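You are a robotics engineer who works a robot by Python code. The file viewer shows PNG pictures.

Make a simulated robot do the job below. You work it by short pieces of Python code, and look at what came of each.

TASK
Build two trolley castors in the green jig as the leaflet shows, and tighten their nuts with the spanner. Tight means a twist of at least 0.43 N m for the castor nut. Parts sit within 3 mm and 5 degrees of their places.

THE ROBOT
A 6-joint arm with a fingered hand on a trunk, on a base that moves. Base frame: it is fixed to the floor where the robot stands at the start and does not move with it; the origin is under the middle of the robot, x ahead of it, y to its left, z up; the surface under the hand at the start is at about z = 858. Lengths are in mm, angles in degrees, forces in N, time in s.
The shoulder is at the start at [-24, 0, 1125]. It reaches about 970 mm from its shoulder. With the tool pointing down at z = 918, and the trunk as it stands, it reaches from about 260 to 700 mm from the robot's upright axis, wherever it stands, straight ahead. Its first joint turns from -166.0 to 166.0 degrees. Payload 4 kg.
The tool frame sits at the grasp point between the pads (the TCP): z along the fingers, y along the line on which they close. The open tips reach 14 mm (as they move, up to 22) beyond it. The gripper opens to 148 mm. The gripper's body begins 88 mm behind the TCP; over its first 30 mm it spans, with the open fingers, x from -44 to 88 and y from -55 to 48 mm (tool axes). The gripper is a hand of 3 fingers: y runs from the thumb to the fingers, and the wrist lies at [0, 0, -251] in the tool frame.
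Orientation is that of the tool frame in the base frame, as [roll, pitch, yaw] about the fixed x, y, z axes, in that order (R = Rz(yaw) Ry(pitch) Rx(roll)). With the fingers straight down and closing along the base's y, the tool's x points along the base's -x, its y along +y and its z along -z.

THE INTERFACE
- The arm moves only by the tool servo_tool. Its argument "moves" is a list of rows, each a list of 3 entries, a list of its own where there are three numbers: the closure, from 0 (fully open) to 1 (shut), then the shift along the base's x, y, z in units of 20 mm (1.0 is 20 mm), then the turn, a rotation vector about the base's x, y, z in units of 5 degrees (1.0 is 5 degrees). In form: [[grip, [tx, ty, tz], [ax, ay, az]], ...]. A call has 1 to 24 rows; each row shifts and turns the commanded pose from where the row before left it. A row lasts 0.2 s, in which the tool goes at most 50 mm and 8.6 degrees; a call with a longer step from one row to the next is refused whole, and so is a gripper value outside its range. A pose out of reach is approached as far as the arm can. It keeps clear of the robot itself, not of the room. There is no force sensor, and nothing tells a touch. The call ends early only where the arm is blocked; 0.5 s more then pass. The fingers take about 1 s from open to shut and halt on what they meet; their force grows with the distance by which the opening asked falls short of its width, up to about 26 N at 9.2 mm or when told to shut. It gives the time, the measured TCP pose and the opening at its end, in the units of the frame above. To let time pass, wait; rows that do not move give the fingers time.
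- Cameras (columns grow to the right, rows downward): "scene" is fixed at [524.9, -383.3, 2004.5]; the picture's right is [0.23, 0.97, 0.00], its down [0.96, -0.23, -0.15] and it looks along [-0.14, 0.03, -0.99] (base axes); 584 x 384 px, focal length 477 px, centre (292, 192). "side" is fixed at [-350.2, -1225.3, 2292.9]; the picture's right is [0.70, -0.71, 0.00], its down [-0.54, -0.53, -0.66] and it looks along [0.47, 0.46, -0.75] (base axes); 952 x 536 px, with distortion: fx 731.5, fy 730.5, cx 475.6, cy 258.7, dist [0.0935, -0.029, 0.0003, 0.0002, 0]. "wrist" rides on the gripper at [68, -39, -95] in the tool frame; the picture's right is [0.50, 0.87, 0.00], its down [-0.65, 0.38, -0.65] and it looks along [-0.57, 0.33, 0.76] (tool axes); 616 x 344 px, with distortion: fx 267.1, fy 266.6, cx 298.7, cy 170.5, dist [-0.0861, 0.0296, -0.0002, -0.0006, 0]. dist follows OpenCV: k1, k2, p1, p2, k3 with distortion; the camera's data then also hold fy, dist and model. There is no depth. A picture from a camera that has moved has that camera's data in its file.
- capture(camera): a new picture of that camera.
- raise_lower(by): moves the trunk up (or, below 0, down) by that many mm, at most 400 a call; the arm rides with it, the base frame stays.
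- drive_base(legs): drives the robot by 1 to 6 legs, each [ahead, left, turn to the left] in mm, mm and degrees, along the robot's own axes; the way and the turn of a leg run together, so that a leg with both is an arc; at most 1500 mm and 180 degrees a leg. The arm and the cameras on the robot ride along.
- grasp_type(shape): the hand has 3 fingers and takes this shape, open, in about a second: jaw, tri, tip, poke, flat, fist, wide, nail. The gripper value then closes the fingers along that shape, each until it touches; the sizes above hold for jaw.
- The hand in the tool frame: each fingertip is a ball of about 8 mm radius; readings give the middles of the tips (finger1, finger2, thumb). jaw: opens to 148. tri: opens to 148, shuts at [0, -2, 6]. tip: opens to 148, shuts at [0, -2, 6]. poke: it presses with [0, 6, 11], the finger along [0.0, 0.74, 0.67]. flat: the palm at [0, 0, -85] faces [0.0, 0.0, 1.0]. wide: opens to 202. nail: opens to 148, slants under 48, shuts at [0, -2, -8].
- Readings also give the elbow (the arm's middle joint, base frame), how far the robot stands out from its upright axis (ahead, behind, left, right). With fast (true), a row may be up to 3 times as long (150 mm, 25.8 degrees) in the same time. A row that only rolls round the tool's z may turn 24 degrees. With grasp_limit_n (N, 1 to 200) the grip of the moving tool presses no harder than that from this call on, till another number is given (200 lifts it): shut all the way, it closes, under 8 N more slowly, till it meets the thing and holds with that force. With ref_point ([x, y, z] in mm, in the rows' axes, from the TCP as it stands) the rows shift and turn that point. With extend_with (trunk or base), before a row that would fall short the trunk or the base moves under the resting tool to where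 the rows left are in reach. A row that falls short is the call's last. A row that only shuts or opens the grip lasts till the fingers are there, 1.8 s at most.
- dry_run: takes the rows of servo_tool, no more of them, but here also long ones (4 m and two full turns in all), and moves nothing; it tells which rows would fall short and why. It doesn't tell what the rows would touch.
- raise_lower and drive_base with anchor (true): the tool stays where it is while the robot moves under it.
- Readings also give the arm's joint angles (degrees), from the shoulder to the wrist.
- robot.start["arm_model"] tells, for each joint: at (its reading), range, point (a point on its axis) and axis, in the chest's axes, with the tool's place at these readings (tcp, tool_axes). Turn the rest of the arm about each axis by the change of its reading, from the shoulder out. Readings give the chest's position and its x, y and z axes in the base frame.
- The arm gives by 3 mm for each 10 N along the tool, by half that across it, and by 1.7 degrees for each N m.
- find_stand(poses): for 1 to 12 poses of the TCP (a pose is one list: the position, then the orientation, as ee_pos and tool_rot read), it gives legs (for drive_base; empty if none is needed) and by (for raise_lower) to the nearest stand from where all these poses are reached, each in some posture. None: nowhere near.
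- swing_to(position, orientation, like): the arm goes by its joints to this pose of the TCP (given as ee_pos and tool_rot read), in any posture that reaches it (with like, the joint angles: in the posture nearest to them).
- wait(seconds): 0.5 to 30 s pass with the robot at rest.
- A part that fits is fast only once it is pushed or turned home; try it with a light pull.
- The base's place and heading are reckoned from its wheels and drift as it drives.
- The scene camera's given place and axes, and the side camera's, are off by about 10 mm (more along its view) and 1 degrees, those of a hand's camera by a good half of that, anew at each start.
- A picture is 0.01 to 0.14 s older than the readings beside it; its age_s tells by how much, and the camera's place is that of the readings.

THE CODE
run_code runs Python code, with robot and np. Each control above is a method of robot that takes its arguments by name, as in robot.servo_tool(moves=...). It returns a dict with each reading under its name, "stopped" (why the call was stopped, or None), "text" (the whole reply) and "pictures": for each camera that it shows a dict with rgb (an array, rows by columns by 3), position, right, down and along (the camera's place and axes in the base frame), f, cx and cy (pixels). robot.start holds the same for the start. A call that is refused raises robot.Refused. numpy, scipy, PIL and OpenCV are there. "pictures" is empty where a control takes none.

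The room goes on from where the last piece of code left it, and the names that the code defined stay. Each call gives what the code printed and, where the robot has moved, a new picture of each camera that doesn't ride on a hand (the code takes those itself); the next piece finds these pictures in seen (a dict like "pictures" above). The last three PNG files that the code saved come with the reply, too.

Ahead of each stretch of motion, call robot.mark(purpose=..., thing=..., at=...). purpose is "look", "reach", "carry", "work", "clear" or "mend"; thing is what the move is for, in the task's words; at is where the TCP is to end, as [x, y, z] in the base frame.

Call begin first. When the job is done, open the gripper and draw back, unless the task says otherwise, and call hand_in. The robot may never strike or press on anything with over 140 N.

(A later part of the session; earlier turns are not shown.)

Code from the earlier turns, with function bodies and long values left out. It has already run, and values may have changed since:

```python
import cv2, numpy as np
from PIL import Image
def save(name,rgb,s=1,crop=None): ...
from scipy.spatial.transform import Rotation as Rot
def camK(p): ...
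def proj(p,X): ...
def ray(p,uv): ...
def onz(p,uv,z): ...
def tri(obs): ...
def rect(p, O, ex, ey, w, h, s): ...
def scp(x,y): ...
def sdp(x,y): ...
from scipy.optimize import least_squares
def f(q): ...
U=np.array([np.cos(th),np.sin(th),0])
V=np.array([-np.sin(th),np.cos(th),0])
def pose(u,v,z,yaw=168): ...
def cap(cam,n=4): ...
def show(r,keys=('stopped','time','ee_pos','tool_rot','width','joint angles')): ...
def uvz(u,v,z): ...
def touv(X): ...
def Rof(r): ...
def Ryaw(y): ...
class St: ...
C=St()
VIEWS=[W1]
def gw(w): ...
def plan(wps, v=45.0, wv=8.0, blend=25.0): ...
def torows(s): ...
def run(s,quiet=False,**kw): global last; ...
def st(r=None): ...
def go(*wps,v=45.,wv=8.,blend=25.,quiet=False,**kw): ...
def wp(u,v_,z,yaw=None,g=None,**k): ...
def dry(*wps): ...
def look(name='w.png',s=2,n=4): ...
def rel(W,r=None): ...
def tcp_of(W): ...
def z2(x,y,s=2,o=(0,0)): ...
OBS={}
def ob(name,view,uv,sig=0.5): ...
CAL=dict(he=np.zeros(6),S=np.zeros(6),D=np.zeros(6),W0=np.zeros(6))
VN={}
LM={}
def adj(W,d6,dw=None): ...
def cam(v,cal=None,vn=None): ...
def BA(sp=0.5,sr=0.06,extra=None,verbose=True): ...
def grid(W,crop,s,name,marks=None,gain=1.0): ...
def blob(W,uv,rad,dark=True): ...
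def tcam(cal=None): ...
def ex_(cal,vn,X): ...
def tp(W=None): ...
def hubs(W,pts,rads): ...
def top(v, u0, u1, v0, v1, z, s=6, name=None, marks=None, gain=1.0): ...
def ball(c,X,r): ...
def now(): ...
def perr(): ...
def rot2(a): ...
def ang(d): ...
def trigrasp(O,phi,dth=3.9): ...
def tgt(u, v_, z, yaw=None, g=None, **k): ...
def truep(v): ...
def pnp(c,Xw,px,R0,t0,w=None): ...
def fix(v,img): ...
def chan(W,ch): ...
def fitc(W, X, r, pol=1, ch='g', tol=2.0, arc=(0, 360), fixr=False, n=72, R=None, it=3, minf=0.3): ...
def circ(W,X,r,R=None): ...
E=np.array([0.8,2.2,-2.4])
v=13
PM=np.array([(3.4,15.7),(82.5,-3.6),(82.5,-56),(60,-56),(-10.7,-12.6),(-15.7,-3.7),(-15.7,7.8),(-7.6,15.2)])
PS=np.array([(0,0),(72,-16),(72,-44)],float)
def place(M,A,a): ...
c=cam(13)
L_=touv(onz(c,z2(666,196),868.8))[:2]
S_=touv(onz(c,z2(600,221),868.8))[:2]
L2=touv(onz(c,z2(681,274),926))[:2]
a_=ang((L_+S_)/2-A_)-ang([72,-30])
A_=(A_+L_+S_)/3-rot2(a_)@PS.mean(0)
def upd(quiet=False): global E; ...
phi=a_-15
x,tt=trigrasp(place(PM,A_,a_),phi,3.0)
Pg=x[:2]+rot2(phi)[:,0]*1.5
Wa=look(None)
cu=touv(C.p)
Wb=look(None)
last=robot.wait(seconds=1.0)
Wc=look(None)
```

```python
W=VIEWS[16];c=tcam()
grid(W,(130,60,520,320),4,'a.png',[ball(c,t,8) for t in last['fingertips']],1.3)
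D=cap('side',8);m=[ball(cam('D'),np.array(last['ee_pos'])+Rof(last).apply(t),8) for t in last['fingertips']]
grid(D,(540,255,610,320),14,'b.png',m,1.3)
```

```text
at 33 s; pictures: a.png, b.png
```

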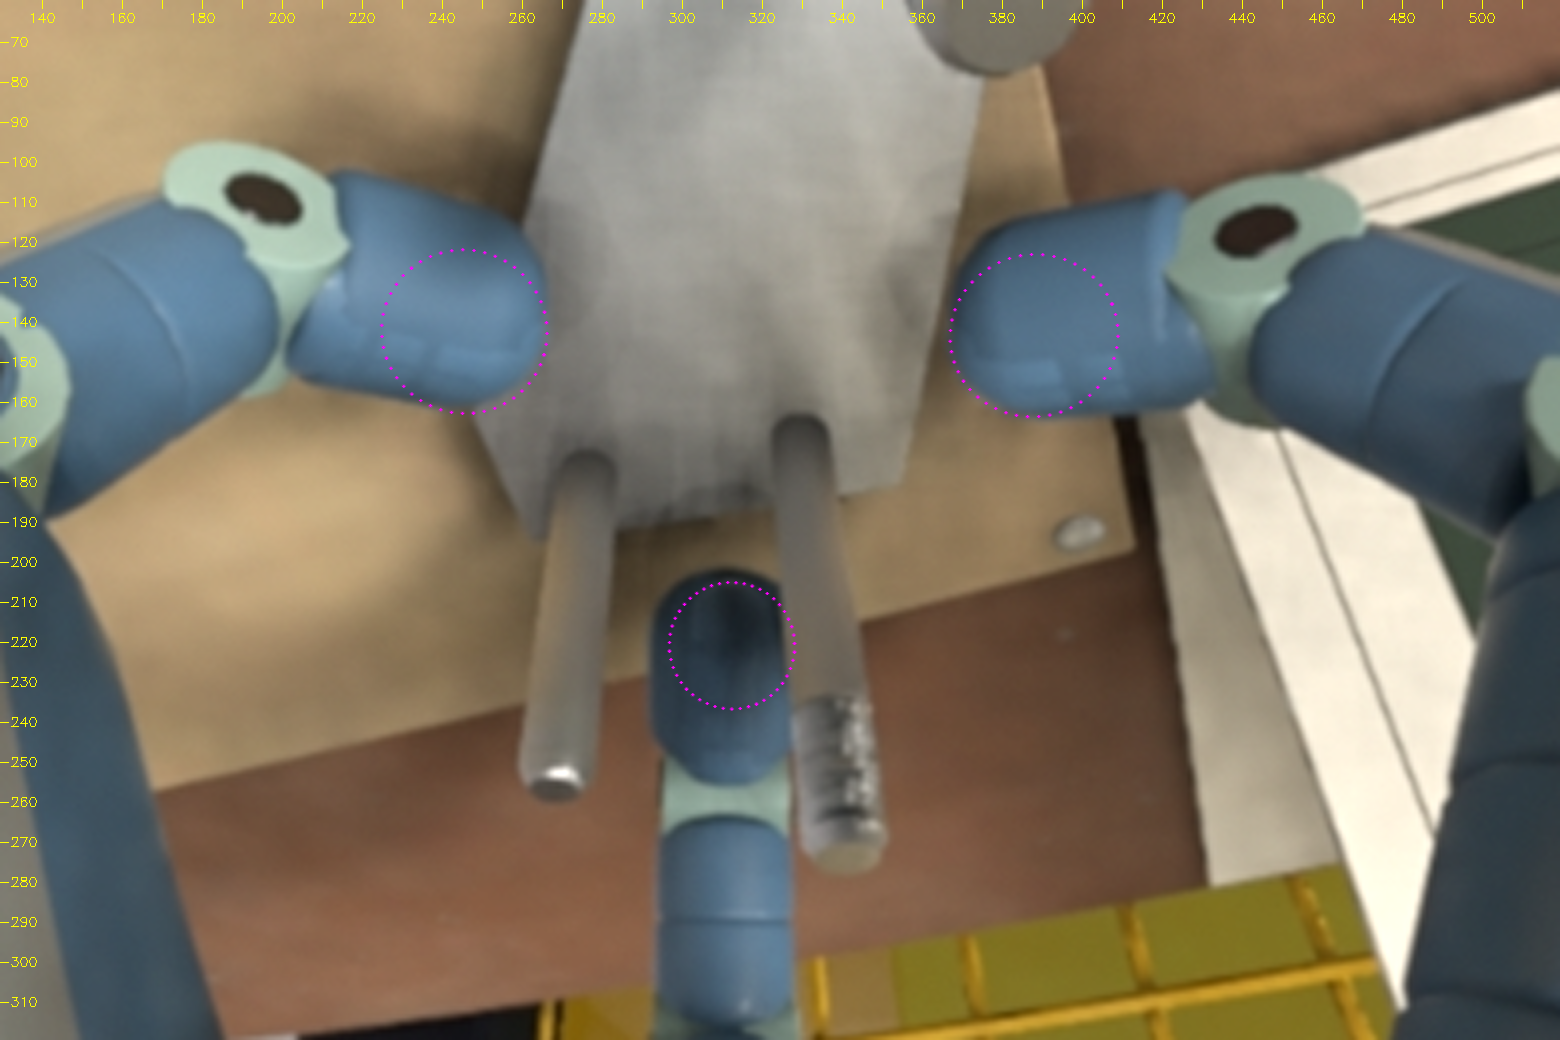

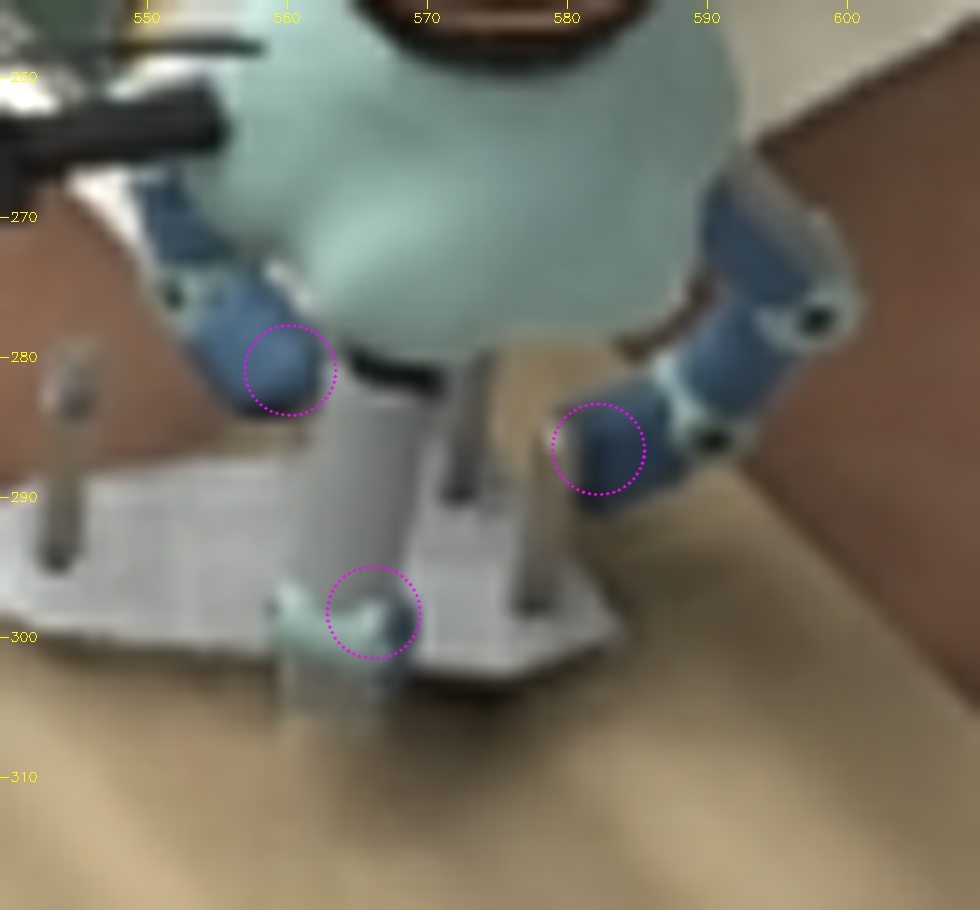

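```python
print(hubs(VIEWS[16],[(195,109),(443,117)],[(14,10),(14,10)]))
print(hubs(VIEWS[6],[z2(452,248),z2(859,227)],[(13,10),(13,10)]))
def zscan(v1,v2,u,v_,half,zs,s=2):
    out=[]
    for z in zs:
        a=[rect(cam(v),uvz(u+half,v_+half,z),-V,-U,2*half,2*half,s).astype(np.float32).mean(2) for v in(v1,v2)]
        a=[cv2.GaussianBlur(x,(0,0),1.5)-cv2.GaussianBlur(x,(0,0),8) for x in a]
        out.append(np.corrcoef(a[0].ravel(),a[1].ravel())[0,1])
    i=np.argmax(out);return zs[i],round(out[i],2)
zs=np.arange(845,875,.25)
ob('trc',3,(392,98));ob('trc',4,(422,168));ob('trc',9,(403.8,96.3));ob('trc',16,(413,196.5));ob('trc',12,z2(793,228));ob('trc',8,(361,270));ob('trc',0,z2(600,727,8,(130,30)),1)
ob('tr6',9,(390.6,95.7));ob('tr6',16,(399.3,192.4));ob('lfL',9,(367.6,30.8));ob('fa1',9,(401.5,18.5))
BA(extra=ex_,verbose=False,sp=.8,sr=.08)
for k in ['trc','tr6','tr3','lfL','lB','sB','pc1','h3','spr','jigBL','cpR','spR','nR2']:print(k,touv(LM[k]).round(1),{v:round(float(np.linalg.norm(proj(cam(v),LM[k])-o[0])),1) for v,o in OBS[k].items()})
```

```text
[array([  9.5, -53. , -16.2]), array([  9.5, -51.8, -17.4])]
[array([  9.5, -42.2, -15.9]), array([  9.5, -49. , -12. ])]
he [-6.92  0.19  1.96 -0.34 -0.1  -0.95] sd [0.49 1.13 1.6  0.13 0.15 0.1 ] rms 0.5
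trc [ 795.4 -415.1  858.3] {3: 0.7, 4: 0.7, 9: 0.4, 16: 0.2, 12: 0.7, 8: 0.7, 0: 0.4}
tr6 [ 788.3 -422.3  858.1] {3: 0.2, 0: 0.7, 4: 0.2, 8: 0.1, 13: 0.3, 12: 0.5, 9: 0.3, 16: 0.2}
tr3 [ 788.6 -695.8  858.4] {'S': 0.1, 'D': 0.3, 0: 0.4, 2: 0.1, 13: 0.1, 12: 0.2}
lfL [ 739.6 -409.6  854.2] {'S': 0.1, 'D': 0.3, 0: 0.9, 2: 0.3, 3: 0.1, 8: 0.3, 13: 0.6, 9: 0.3}
lB [ 756.7 -466.1  867.9] {2: 0.1, 0: 0.7, 'D': 0.0, 3: 0.1, 4: 0.0}
sB [ 757.4 -494.1  868.3] {2: 0.2, 0: 0.4, 'D': 0.2, 3: 0.0, 4: 0.2}
pc1 [ 767.8 -453.6  867.5] {4: 0.4, 3: 0.2, 2: 0.8}
h3 [ 529.4 -306.4  869.8] {'S': 0.0, 'D': 0.1, 0: 0.1, 8: 0.0}
spr [ 666.3 -228.8  858.2] {'S': 0.3, 'D': 0.6, 0: 0.6, 1: 0.1, 8: 0.3}
jigBL [ 568.8 -386.3  858.9] {'S': 0.0, 'D': 0.0, 0: 0.0}
cpR [ 667.  -603.6  878. ] {'S': 0.1, 'D': 0.2, 2: 0.4, 3: 0.1, 13: 0.4}
spR [ 638.4 -536.2  872.1] {'D': 0.2, 'S': 0.3, 2: 0.4, 13: 0.2, 12: 0.3}
nR2 [ 621.9 -596.8  863.3] {'S': 0.1, 'D': 0.1, 2: 0.3, 13: 0.2}
at 33 s; pictures: none, as the robot has not moved
```

```python
# plate model: points relative to the axle at the plate's top
PP=dict(aT=(0,0,57),lT=(72,-16,57.3),sT=(72,-44,47.7),aB=(0,0,0),lB=(72,-16,0),sB=(72,-44,0),pc1=(82.5,-3.6,0),pc2=(60,-56,0),pc3=(82.5,-56,0))
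def platefit(c,picks,x0,level=False,wts={}):
    ks=list(picks);M=np.array([PP[k] for k in ks],float);px=np.array([picks[k] for k in ks],float);w=np.array([wts.get(k,.35 if k=='aT' else 1) for k in ks])[:,None]
    def W_(x):
        q=Rot.from_euler('xyz',[0,0,x[5]] if level else x[3:],degrees=True).apply(M)+x[:3]
        return q[:,:1]*U+q[:,1:2]*V+q[:,2:]*[0,0,1]
    r=least_squares(lambda x:np.r_[((proj(c,W_(x))-px)*w).ravel(),x[3:5]*1e-3],x0)
    print('plate A',r.x[:3].round(2),'rpy',r.x[3:].round(2),'res',np.abs(r.fun).max().round(1));return r.x
x=platefit(cam(16),dict(aT=(380,60),lT=(340.5,273),sT=(268.7,255.8),lB=(330,168),sB=(276.7,177),pc1=(355,180)),[679,-429,868,0,0,-8])
A_=x[:2];a_=x[5];xx,tt=trigrasp(place(PM,A_,a_),C.yaw-138.25,0.0);Pg=xx[:2]+rot2(phi)[:,0]*1.;print(Pg,tp())
d=Pg-tp()[:2];cu=touv(C.p)
go(wp(cu[0]+d[0],cu[1]+d[1],cu[2],g=gw(68)),quiet=True)
cu=touv(C.p)
go(wp(cu[0],cu[1],867.5,v=5))
s=np.array([np.r_[uvz(cu[0],cu[1],z),C.yaw,gw(w_)] for w_,z in ((64.5,867),(61,865.2),(57.5,863.2),(54,861.2),(50.5,859.2),(47,857.2),(43.5,856),(43.5,856),(43.5,856))])
run(s);Wa=look(None)
grid(Wa,(130,0,520,340),4,'a.png',None,1.3)
```

```text
plate A [ 678.38 -426.28  866.55] rpy [ 0.24 -0.35 -9.77] res 0.9
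[ 730.22323073 -456.66908489] [ 731.06112713 -457.18077602  877.56744721]
t34.9 uvz [ 730.8 -457.5  870.3] err [1.6 0.1 2.8] yaw 115.0 rerr [-0.1  -0.2  -0.04] w 67.8 g0.541 J [21.6, 54.6, 0.0, 60.0, 3.3, 58.2, -60.0] tips [[37.4, 20.9, 4.0], [-36.2, 21.4, 2.7], [0.3, -41.5, 3.1]]
t37.4 uvz [ 727.6 -453.2  866.9] err [-1.6  4.3 10.9] yaw 115.0 rerr [ 0.54  0.28 -0.04] w 50.3 g0.706 J [21.5, 55.3, 0.0, 59.3, 3.8, 59.0, -60.4] tips [[32.4, 19.9, 2.0], [-18.6, 15.6, -1.0], [0.2, -31.8, 0.4]]
view 17
at 37 s; pictures: scene, side, a.png
```

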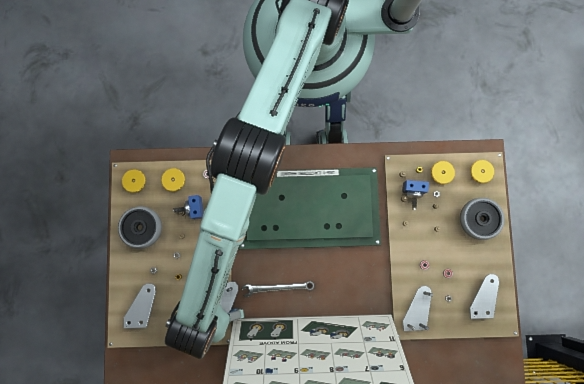

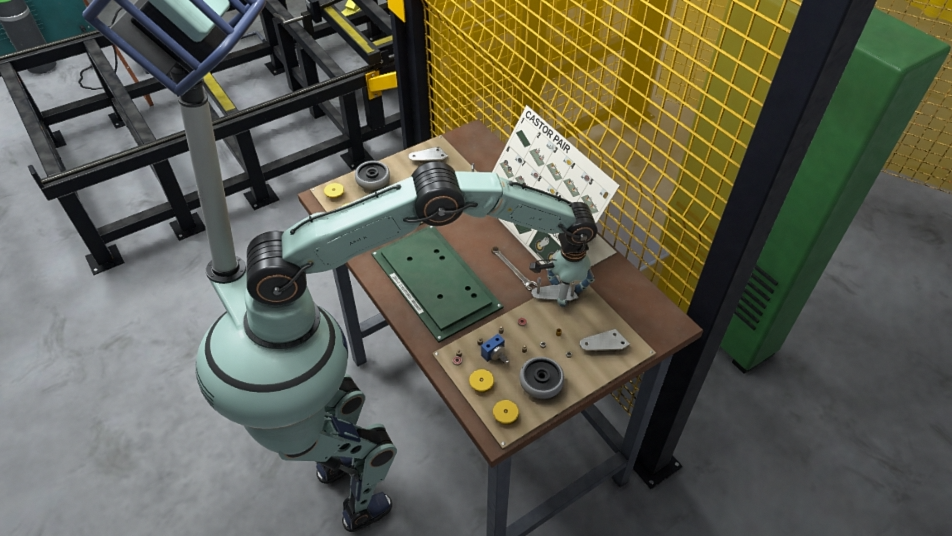

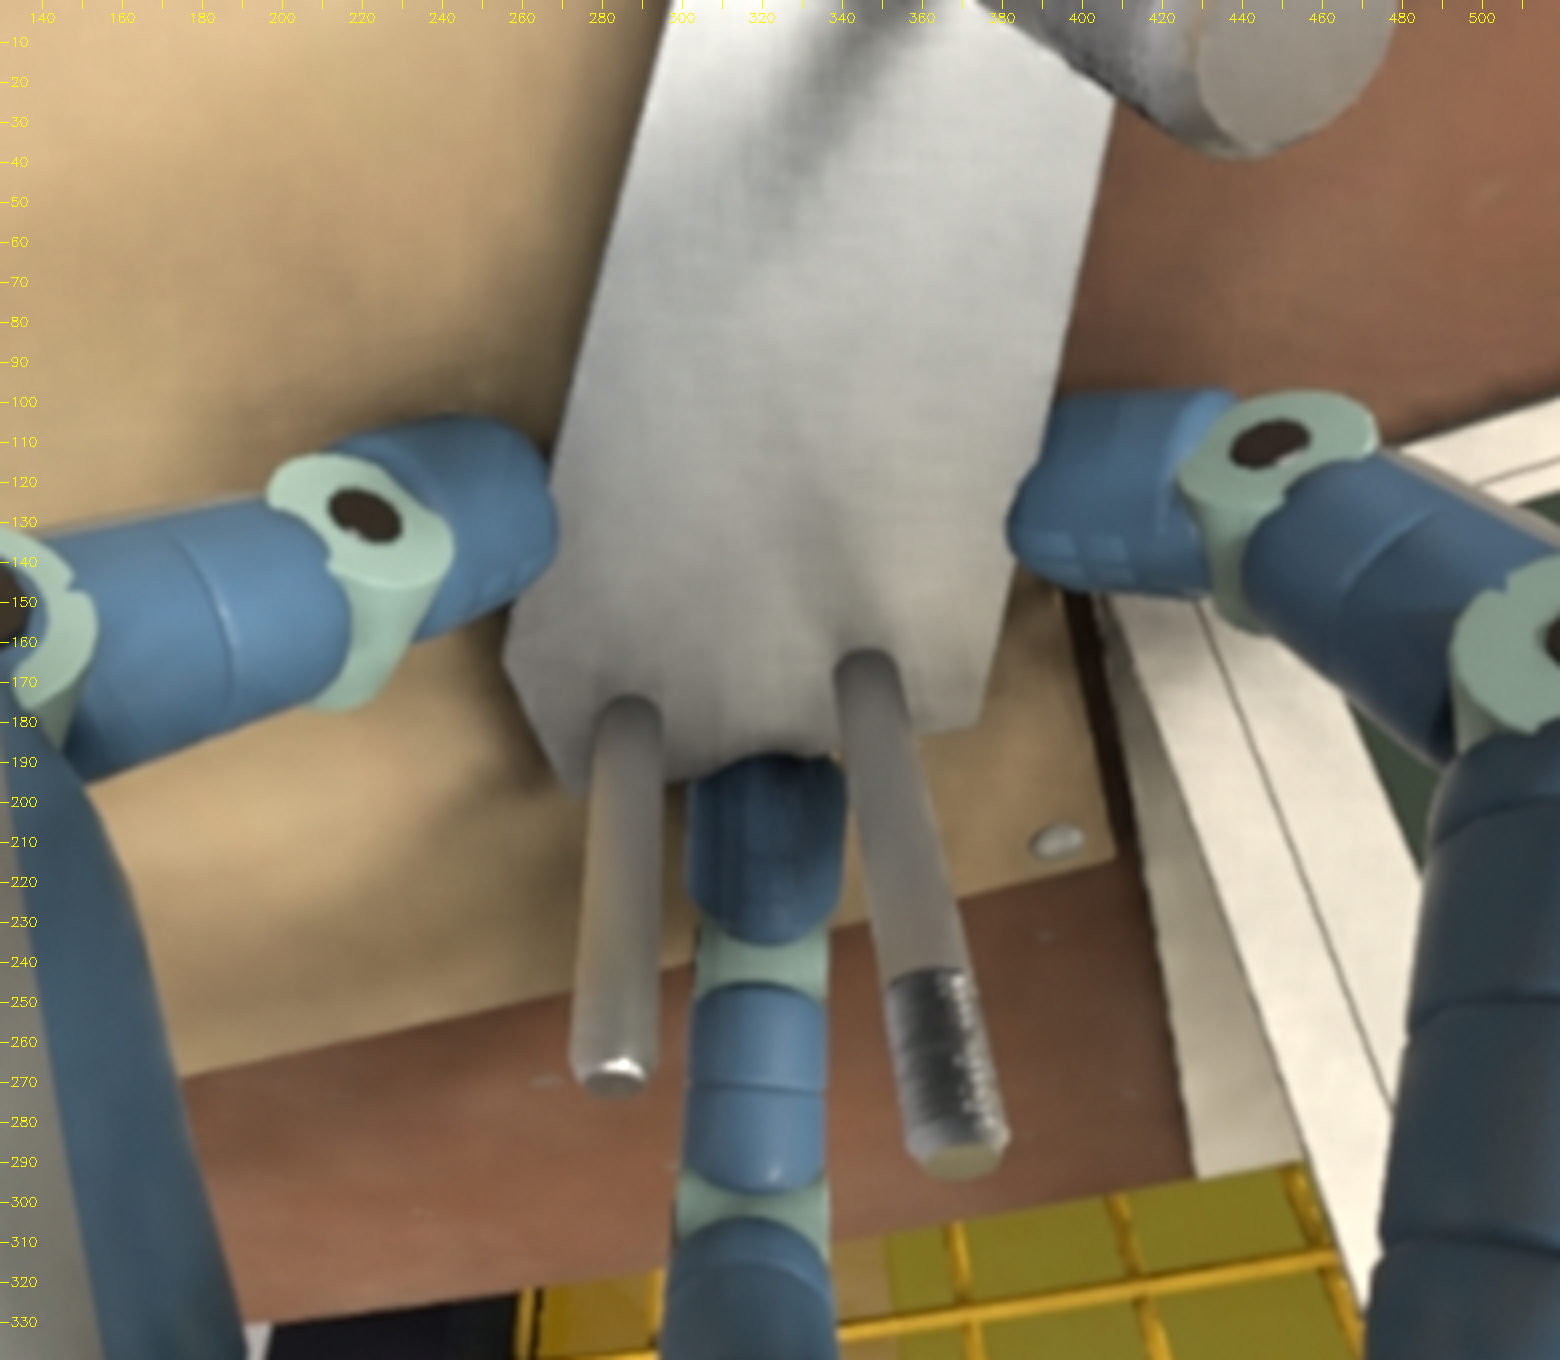

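```python
def inhand(W,picks,x0=None,**k):
    # plate pose in a frame that is the commanded-like tool pose read from the camera
    c=adj(W,CAL['he']);p_,R_=tcp_of(W);t=touv(p_)
    x=platefit(c,picks,x0 if x0 is not None else [t[0]-52,t[1]+30,t[2]-3,0,0,-8],**k)
    Rm=Rot.from_euler('xyz',x[3:],degrees=True);O=Rm.apply(np.c_[PM,np.zeros(8)])+x[:3]
    for tip,(i,j) in zip(W['r']['fingertips'],((0,1),(1,2),(3,4))):
        b=touv(p_+R_@np.array(tip));e=O[j]-O[i];e/=np.linalg.norm(e);d=b-O[i];d-=e*(d@e);print('  ball',b.round(1),'gap',np.linalg.norm(d[:2]).round(1),'above top',d[2].round(1))
    print('  A-TCP',(x[:3]-t).round(2));return x
x=inhand(VIEWS[17],dict(aT=(452,11),lT=(369.5,289.5),sT=(282.7,269.5),lB=(346.3,167),sB=(286.8,179),pc1=(373.7,180.7),pc2=(255,164)))
cu=touv(C.p);go(wp(cu[0],cu[1],cu[2]+17,v=4));Wb=look(None)
grid(Wb,(130,0,520,340),4,'a.png',None,1.3)
```

```text
plate A [ 668.71 -412.18  866.17] rpy [ 0.18 -0.19 -8.5 ] res 1.2
  ball [ 724.9 -412.8  864.8] gap 4.6 above top -1.5
  ball [ 752.1 -456.3  867.1] gap 6.5 above top 0.8
  ball [ 702.9 -469.6  865.9] gap 5.7 above top -0.3
  A-TCP [-59.75  38.54  -0.18]
t39.1 uvz [ 729.7 -457.7  872.7] err [ 0.5 -0.2 -0.3] yaw 115.0 rerr [ 0.08  0.06 -0.14] w 51.5 g0.706 J [21.7, 54.5, 0.0, 59.6, 3.4, 58.9, -60.2] tips [[24.6, 20.0, -1.9], [-17.3, 13.2, -3.9], [-0.3, -33.4, 1.1]]
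view 18
at 39 s; pictures: scene, side, a.png
```

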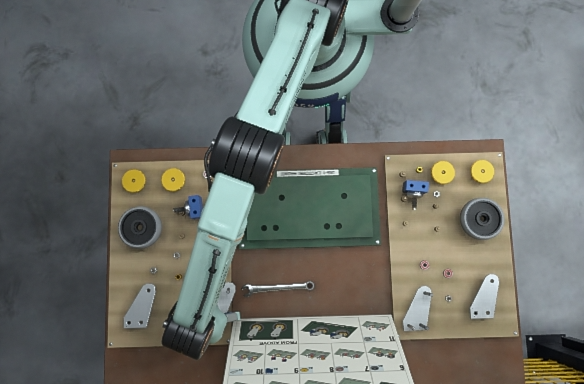

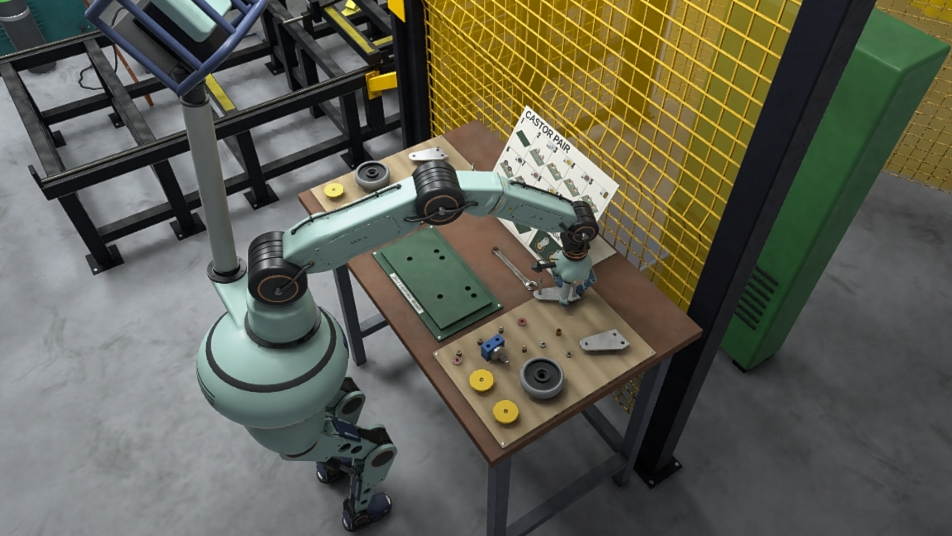

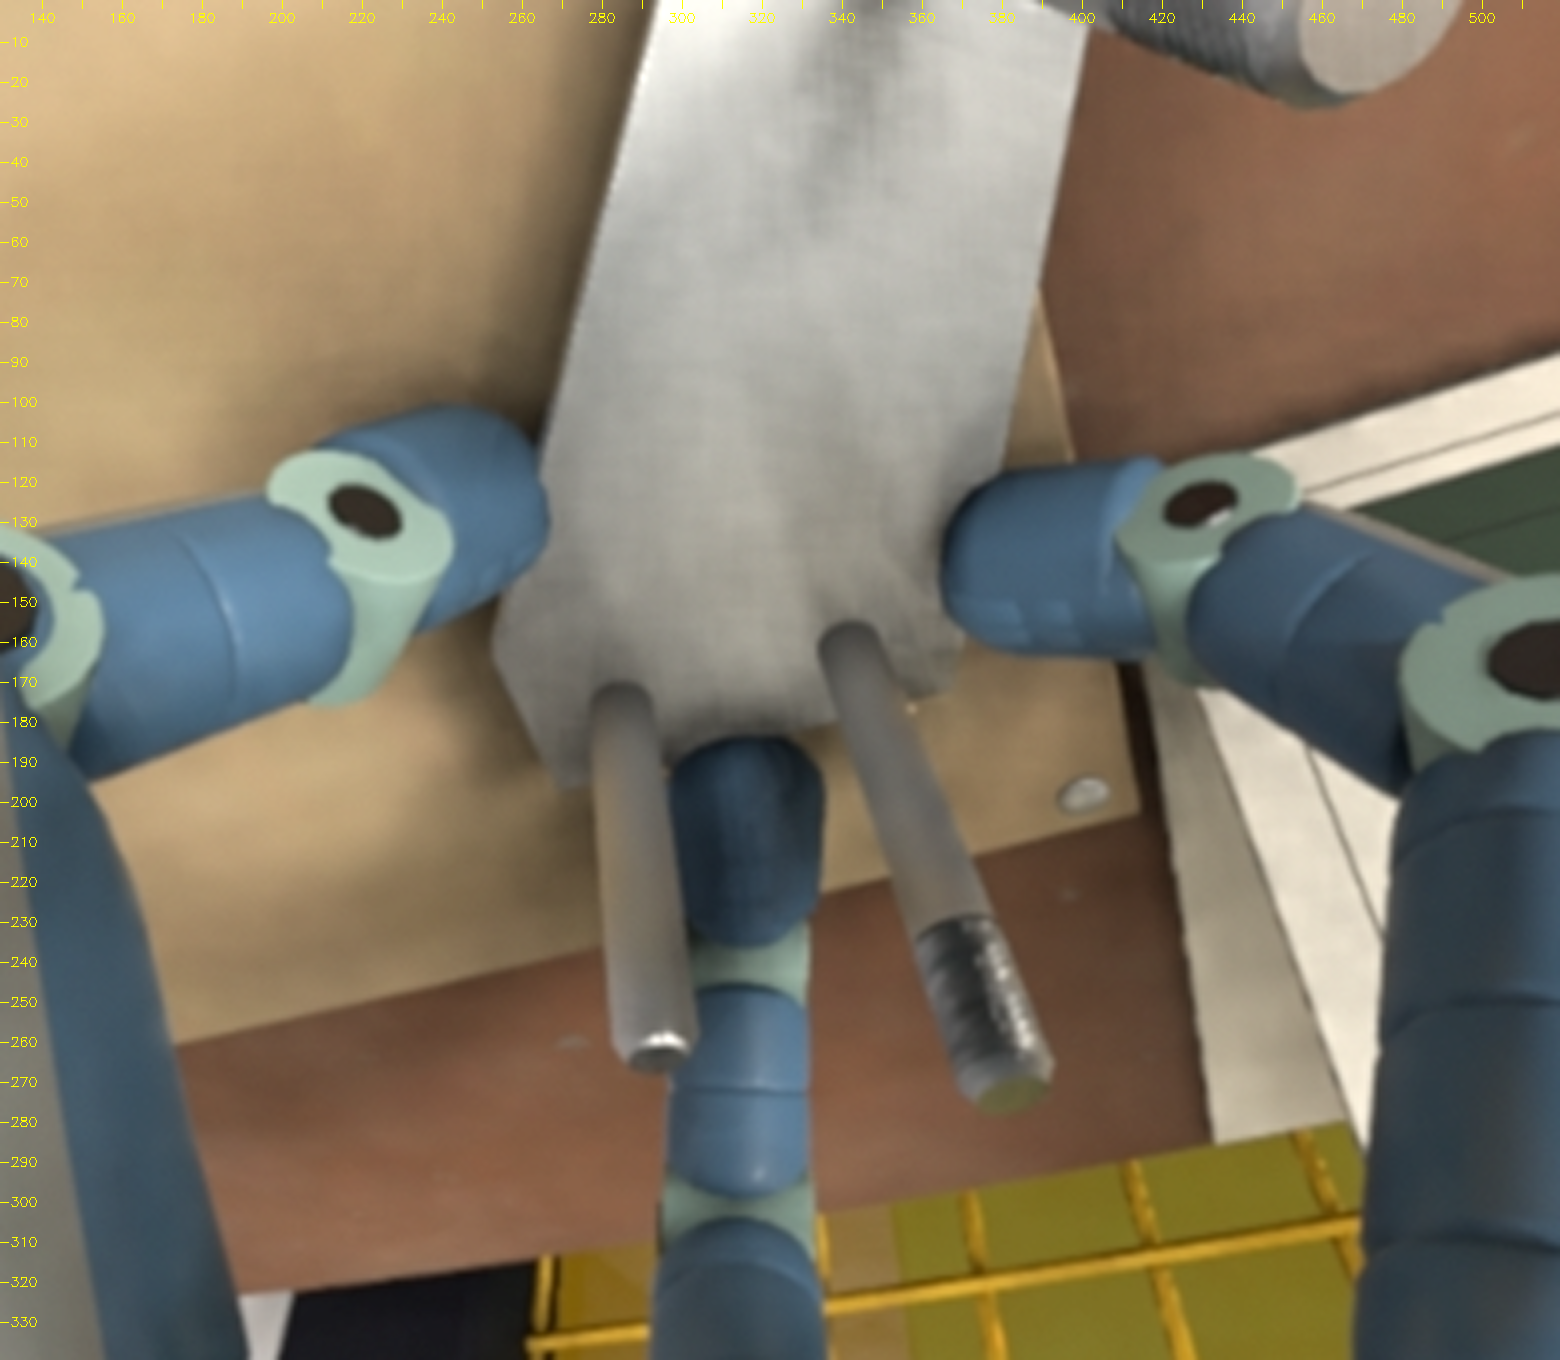

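```python
robot.mark(purpose='mend',thing='fork plate (right): take it by the long stud, lightly',at=list(uvz(738,-439,915)))
cu=touv(C.p)
go(wp(cu[0],cu[1],cu[2]+1,g=gw(70)),dict(g=gw(70)),quiet=True)
go(wp(cu[0],cu[1],925,v=25,b=10),wp(737,-440,945,99,gw(28),v=15))
W=look(None);upd()
grid(W,(200,0,430,260),5,'w.png',[proj(tcam(),np.c_[np.zeros(9),np.zeros(9),np.arange(9)*10.])])
```

```text
t41.1 uvz [ 736.2 -440.3  943.6] err [-0.8 -0.3 -1.4] yaw 99.0 rerr [-0.12 -0.26  0.1 ] w 41.6 g0.811 J [20.3, 48.8, 0.0, 58.7, 2.8, 65.1, -42.3] tips [[21.4, 11.8, -8.6], [-21.8, 11.8, -7.4], [0.2, -26.7, -8.3]]
view 19
true [ 736.94 -440.08  942.42] E [-0.06 -0.08 -2.58] cam-ee [ 1.5  0.5 -2.4] rot [-0.07 -0.26  0.08]
at 41 s; pictures: scene, side, w.png
```

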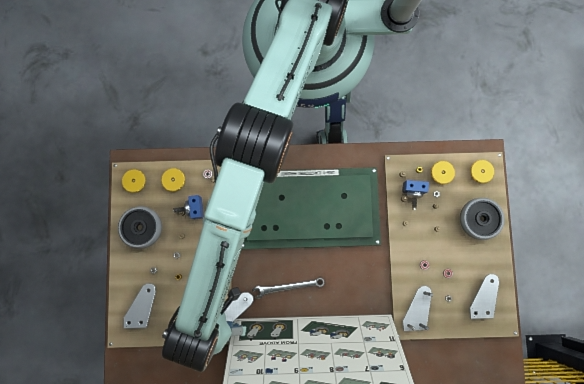

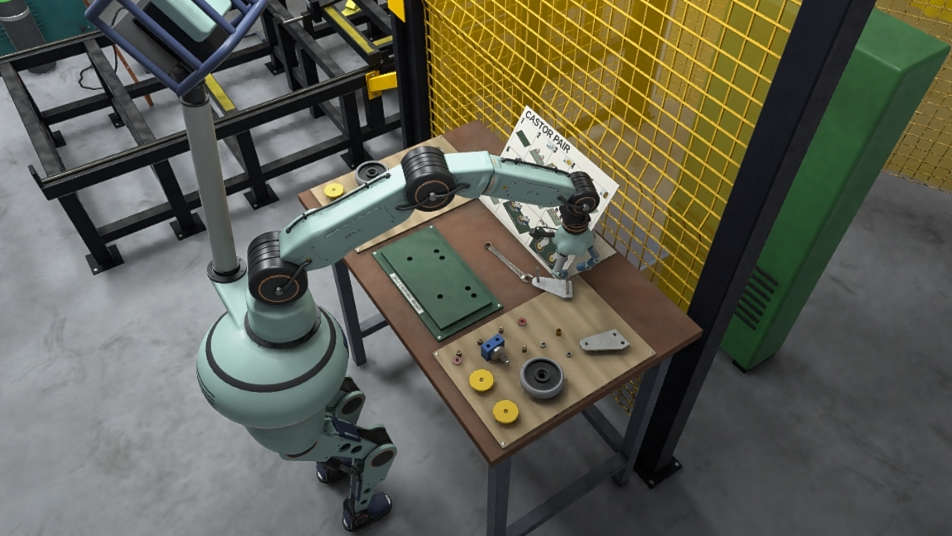

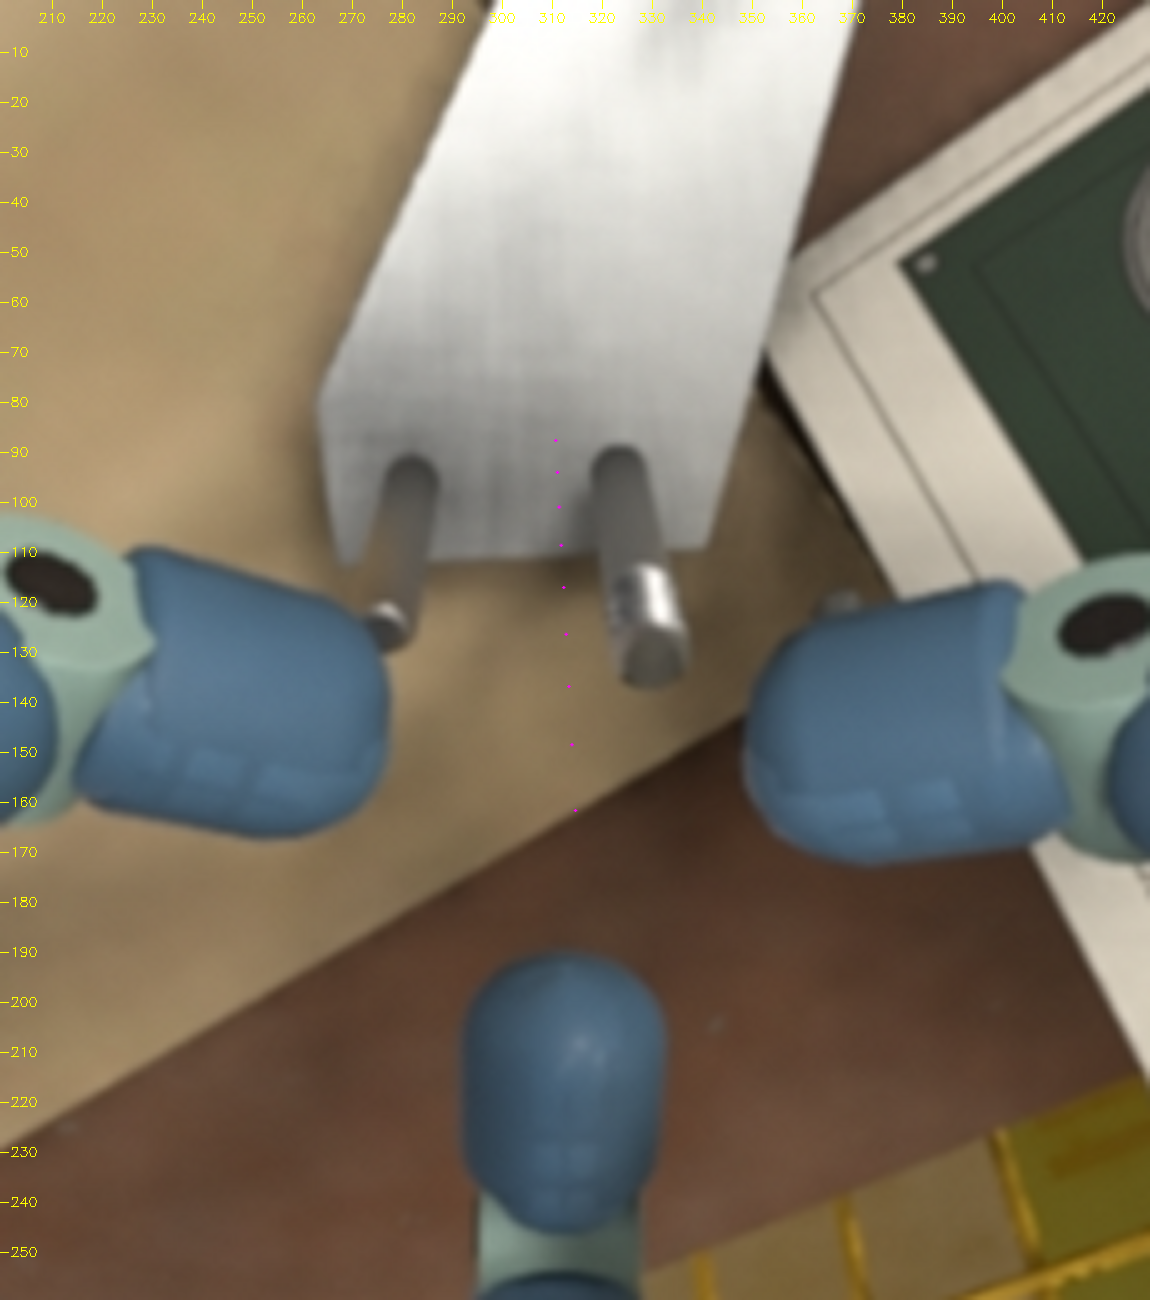

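```python
x=platefit(cam(19),dict(lT=(330.3,131.7),sT=(276,126),lB=(323,93.7),sB=(281.8,95.3),pc1=(341,109.3),pc2=(263,80),pc3=(267.8,112.5)),[680,-390,867,0,0,-28])
Rm=Rot.from_euler('xyz',x[3:],degrees=True);print(Rm.apply([72,-16,35])+x[:3],Rm.apply([72,-44,47])+x[:3],Rm.apply([72,-16,57])+x[:3])
D=cap('side',6);S=cap('scene',6)
O=Rm.apply(np.c_[PM,np.zeros(8)])+x[:3]
Image.fromarray(np.hstack([top(fix('S',S),630,790,-480,-340,864,6,marks=[O[:,:2]]),top(fix('D',D),630,790,-480,-340,864,6,marks=[O[:,:2]])])).save('b.png')
```

```text
plate A [ 696.88 -380.97  855.99] rpy [  0.07  -7.09 -35.2 ] res 1.1
[ 742.48506594 -432.77461673  899.58726754] [ 725.12985009 -454.81632712  911.45990355] [ 740.24978549 -431.23235447  921.4190093 ]
at 41 s; pictures: b.png
```

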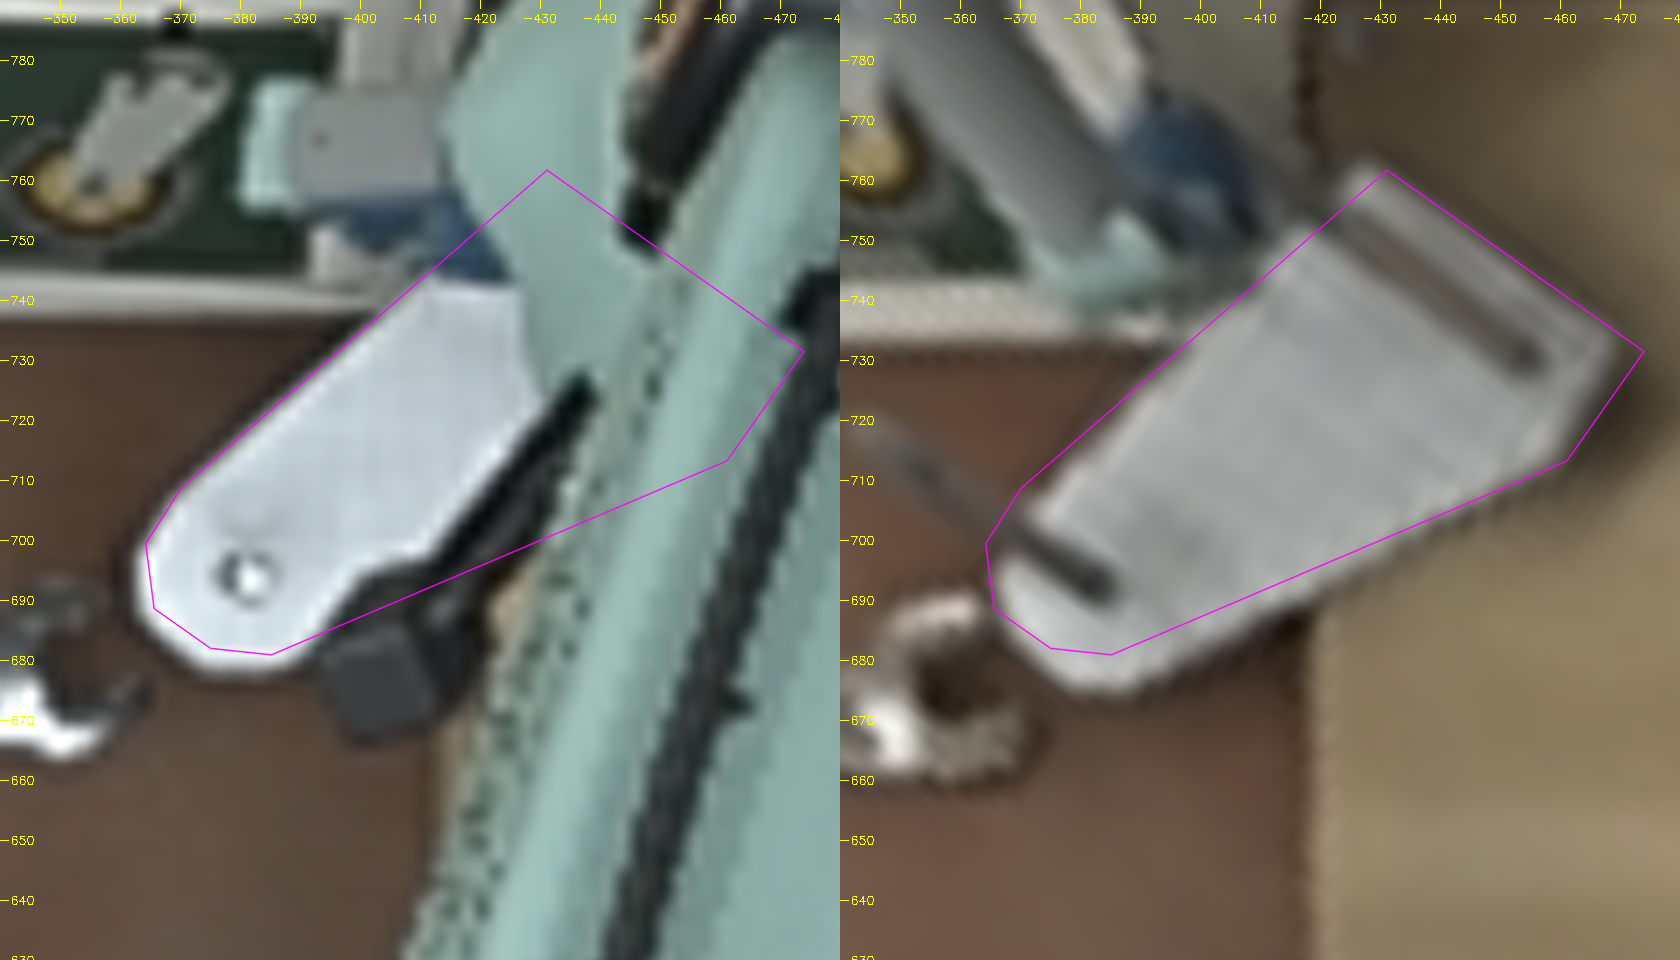

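```python
def acam(W):
    # hand camera with its place averaged with the TCP reading
    p_,R_=tcp_of(W);d=(np.array(W['r']['ee_pos'])-p_)/2
    return adj(W,CAL['he'],np.r_[d,0,0,0]),p_+d,R_
c,p_,R_=acam(VIEWS[19])
B_=onz(c,(323,93.7),866.5);T_=onz(c,(330.3,131.7),923.3);print(touv(B_),touv(T_))
G=touv(B_+(T_-B_)*(902-866.5)/56.8);print(G)
go(tgt(G[0],G[1],925,82,gw(24),b=4,v=15),tgt(G[0],G[1],894,v=12));upd()
W=look(None);c=tcam()
grid(W,(200,60,430,290),5,'w.png',[proj(c,np.c_[np.zeros(9),np.zeros(9),np.arange(-3,6)*10.])])
```

```text
[ 744.46706952 -435.20105493  866.5       ] [ 739.30096574 -431.25881369  923.3       ]
[ 741.23825466 -432.73715415  902.        ]
t42.6 uvz [ 742.7 -432.   896.5] err [ 1.4  0.7 -0.1] yaw 82.0 rerr [-0.29 -0.12  0.2 ] w 24.0 g0.838 J [19.3, 52.8, 0.0, 58.9, 2.7, 61.0, -24.4] tips [[16.6, 10.4, -8.2], [-17.3, 9.5, -7.9], [0.0, -20.5, -7.1]]
true [ 742.82 -432.02  896.11] E [ 1.52  0.64 -0.47] cam-ee [ 0.2 -0.  -0.8] rot [-0.1  -0.    0.04]
view 20
at 43 s; pictures: scene, side, w.png
```

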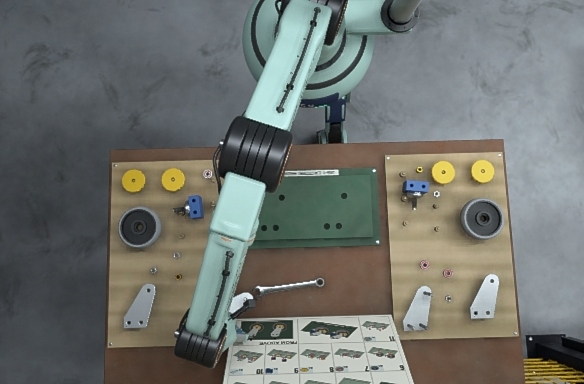

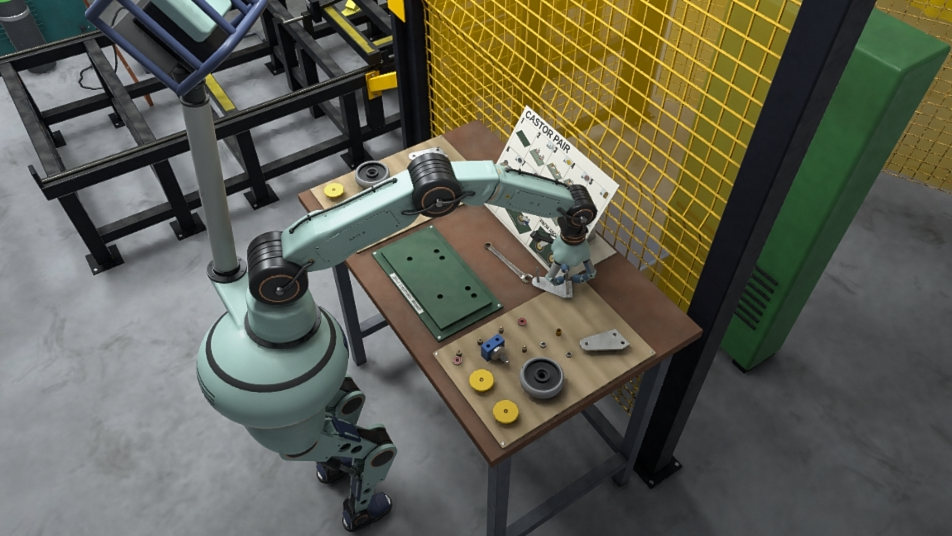

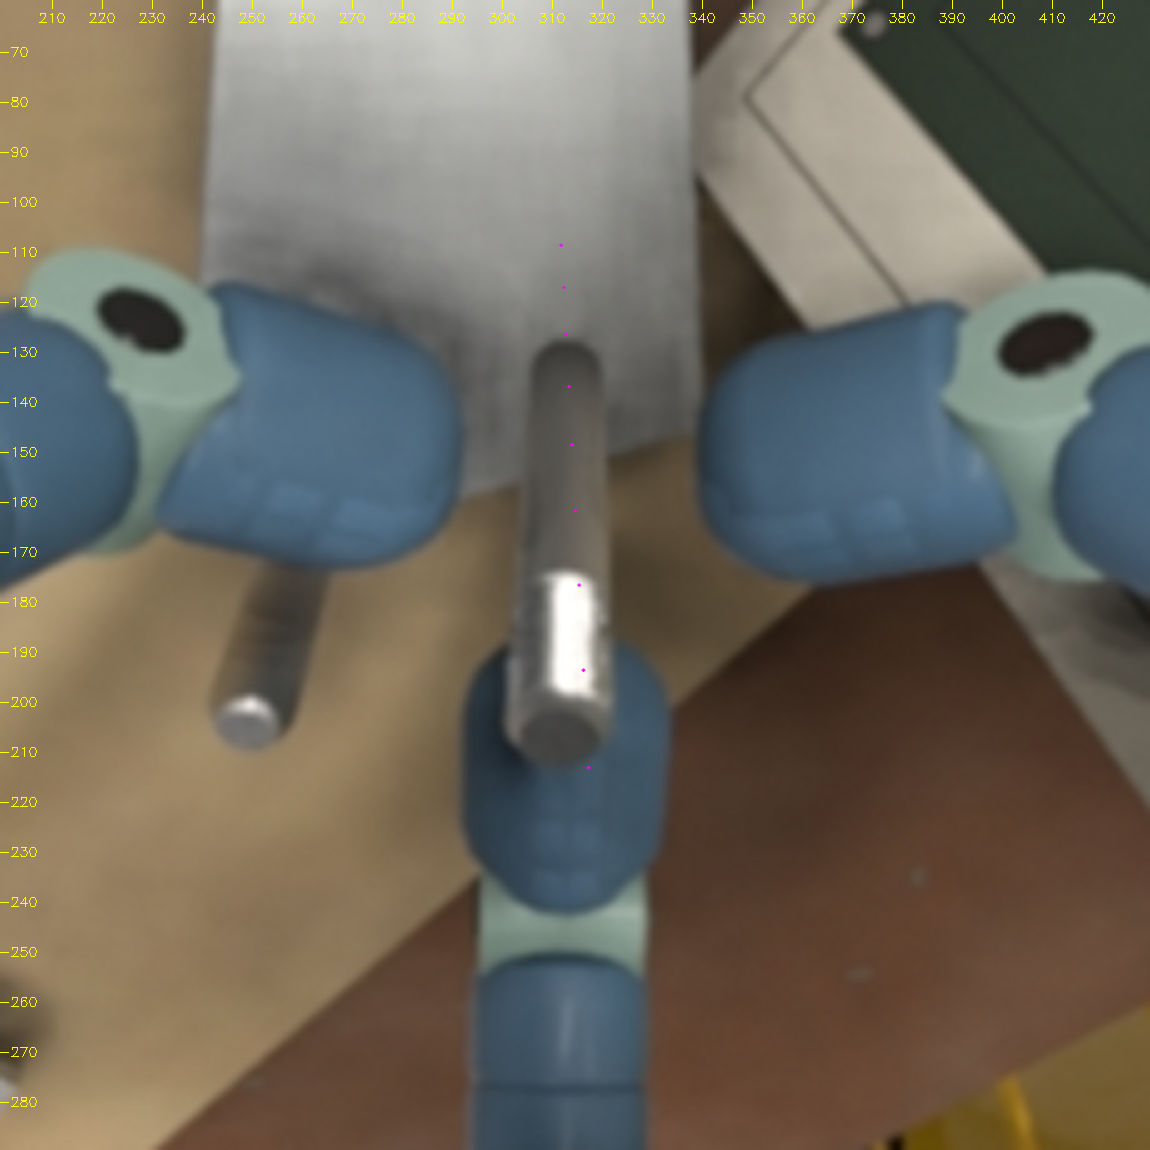

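```python
go(dict(g=gw(3.0)));Wa=look(None)
cu=touv(C.p);go(wp(cu[0],cu[1],cu[2]+14,v=5));Wb=look(None)
Image.fromarray(np.hstack([grid(W,(215,0,395,270),5,None,None,1.2) for W in(Wa,Wb)])).save('a.png')
```

```text
t44.1 uvz [ 742.6 -432.2  896.2] err [ 1.3  0.4 -0.4] yaw 82.0 rerr [-0.39 -0.13  0.2 ] w 7.7 g0.980 J [19.3, 52.8, 0.0, 58.9, 2.6, 60.9, -24.4] tips [[9.1, 4.8, -10.1], [-8.3, 5.4, -10.4], [0.4, -11.0, -10.3]]
view 21
t45.2 uvz [ 744.1 -431.9  909.1] err [ 2.8  0.7 -1.5] yaw 82.0 rerr [-0.39 -0.23  0.2 ] w 7.6 g0.980 J [19.2, 51.7, 0.0, 58.6, 2.6, 62.3, -24.2] tips [[9.1, 4.8, -10.1], [-6.8, 5.2, -9.8], [-0.4, -10.9, -8.8]]
view 22
at 45 s; pictures: scene, side, a.png
```

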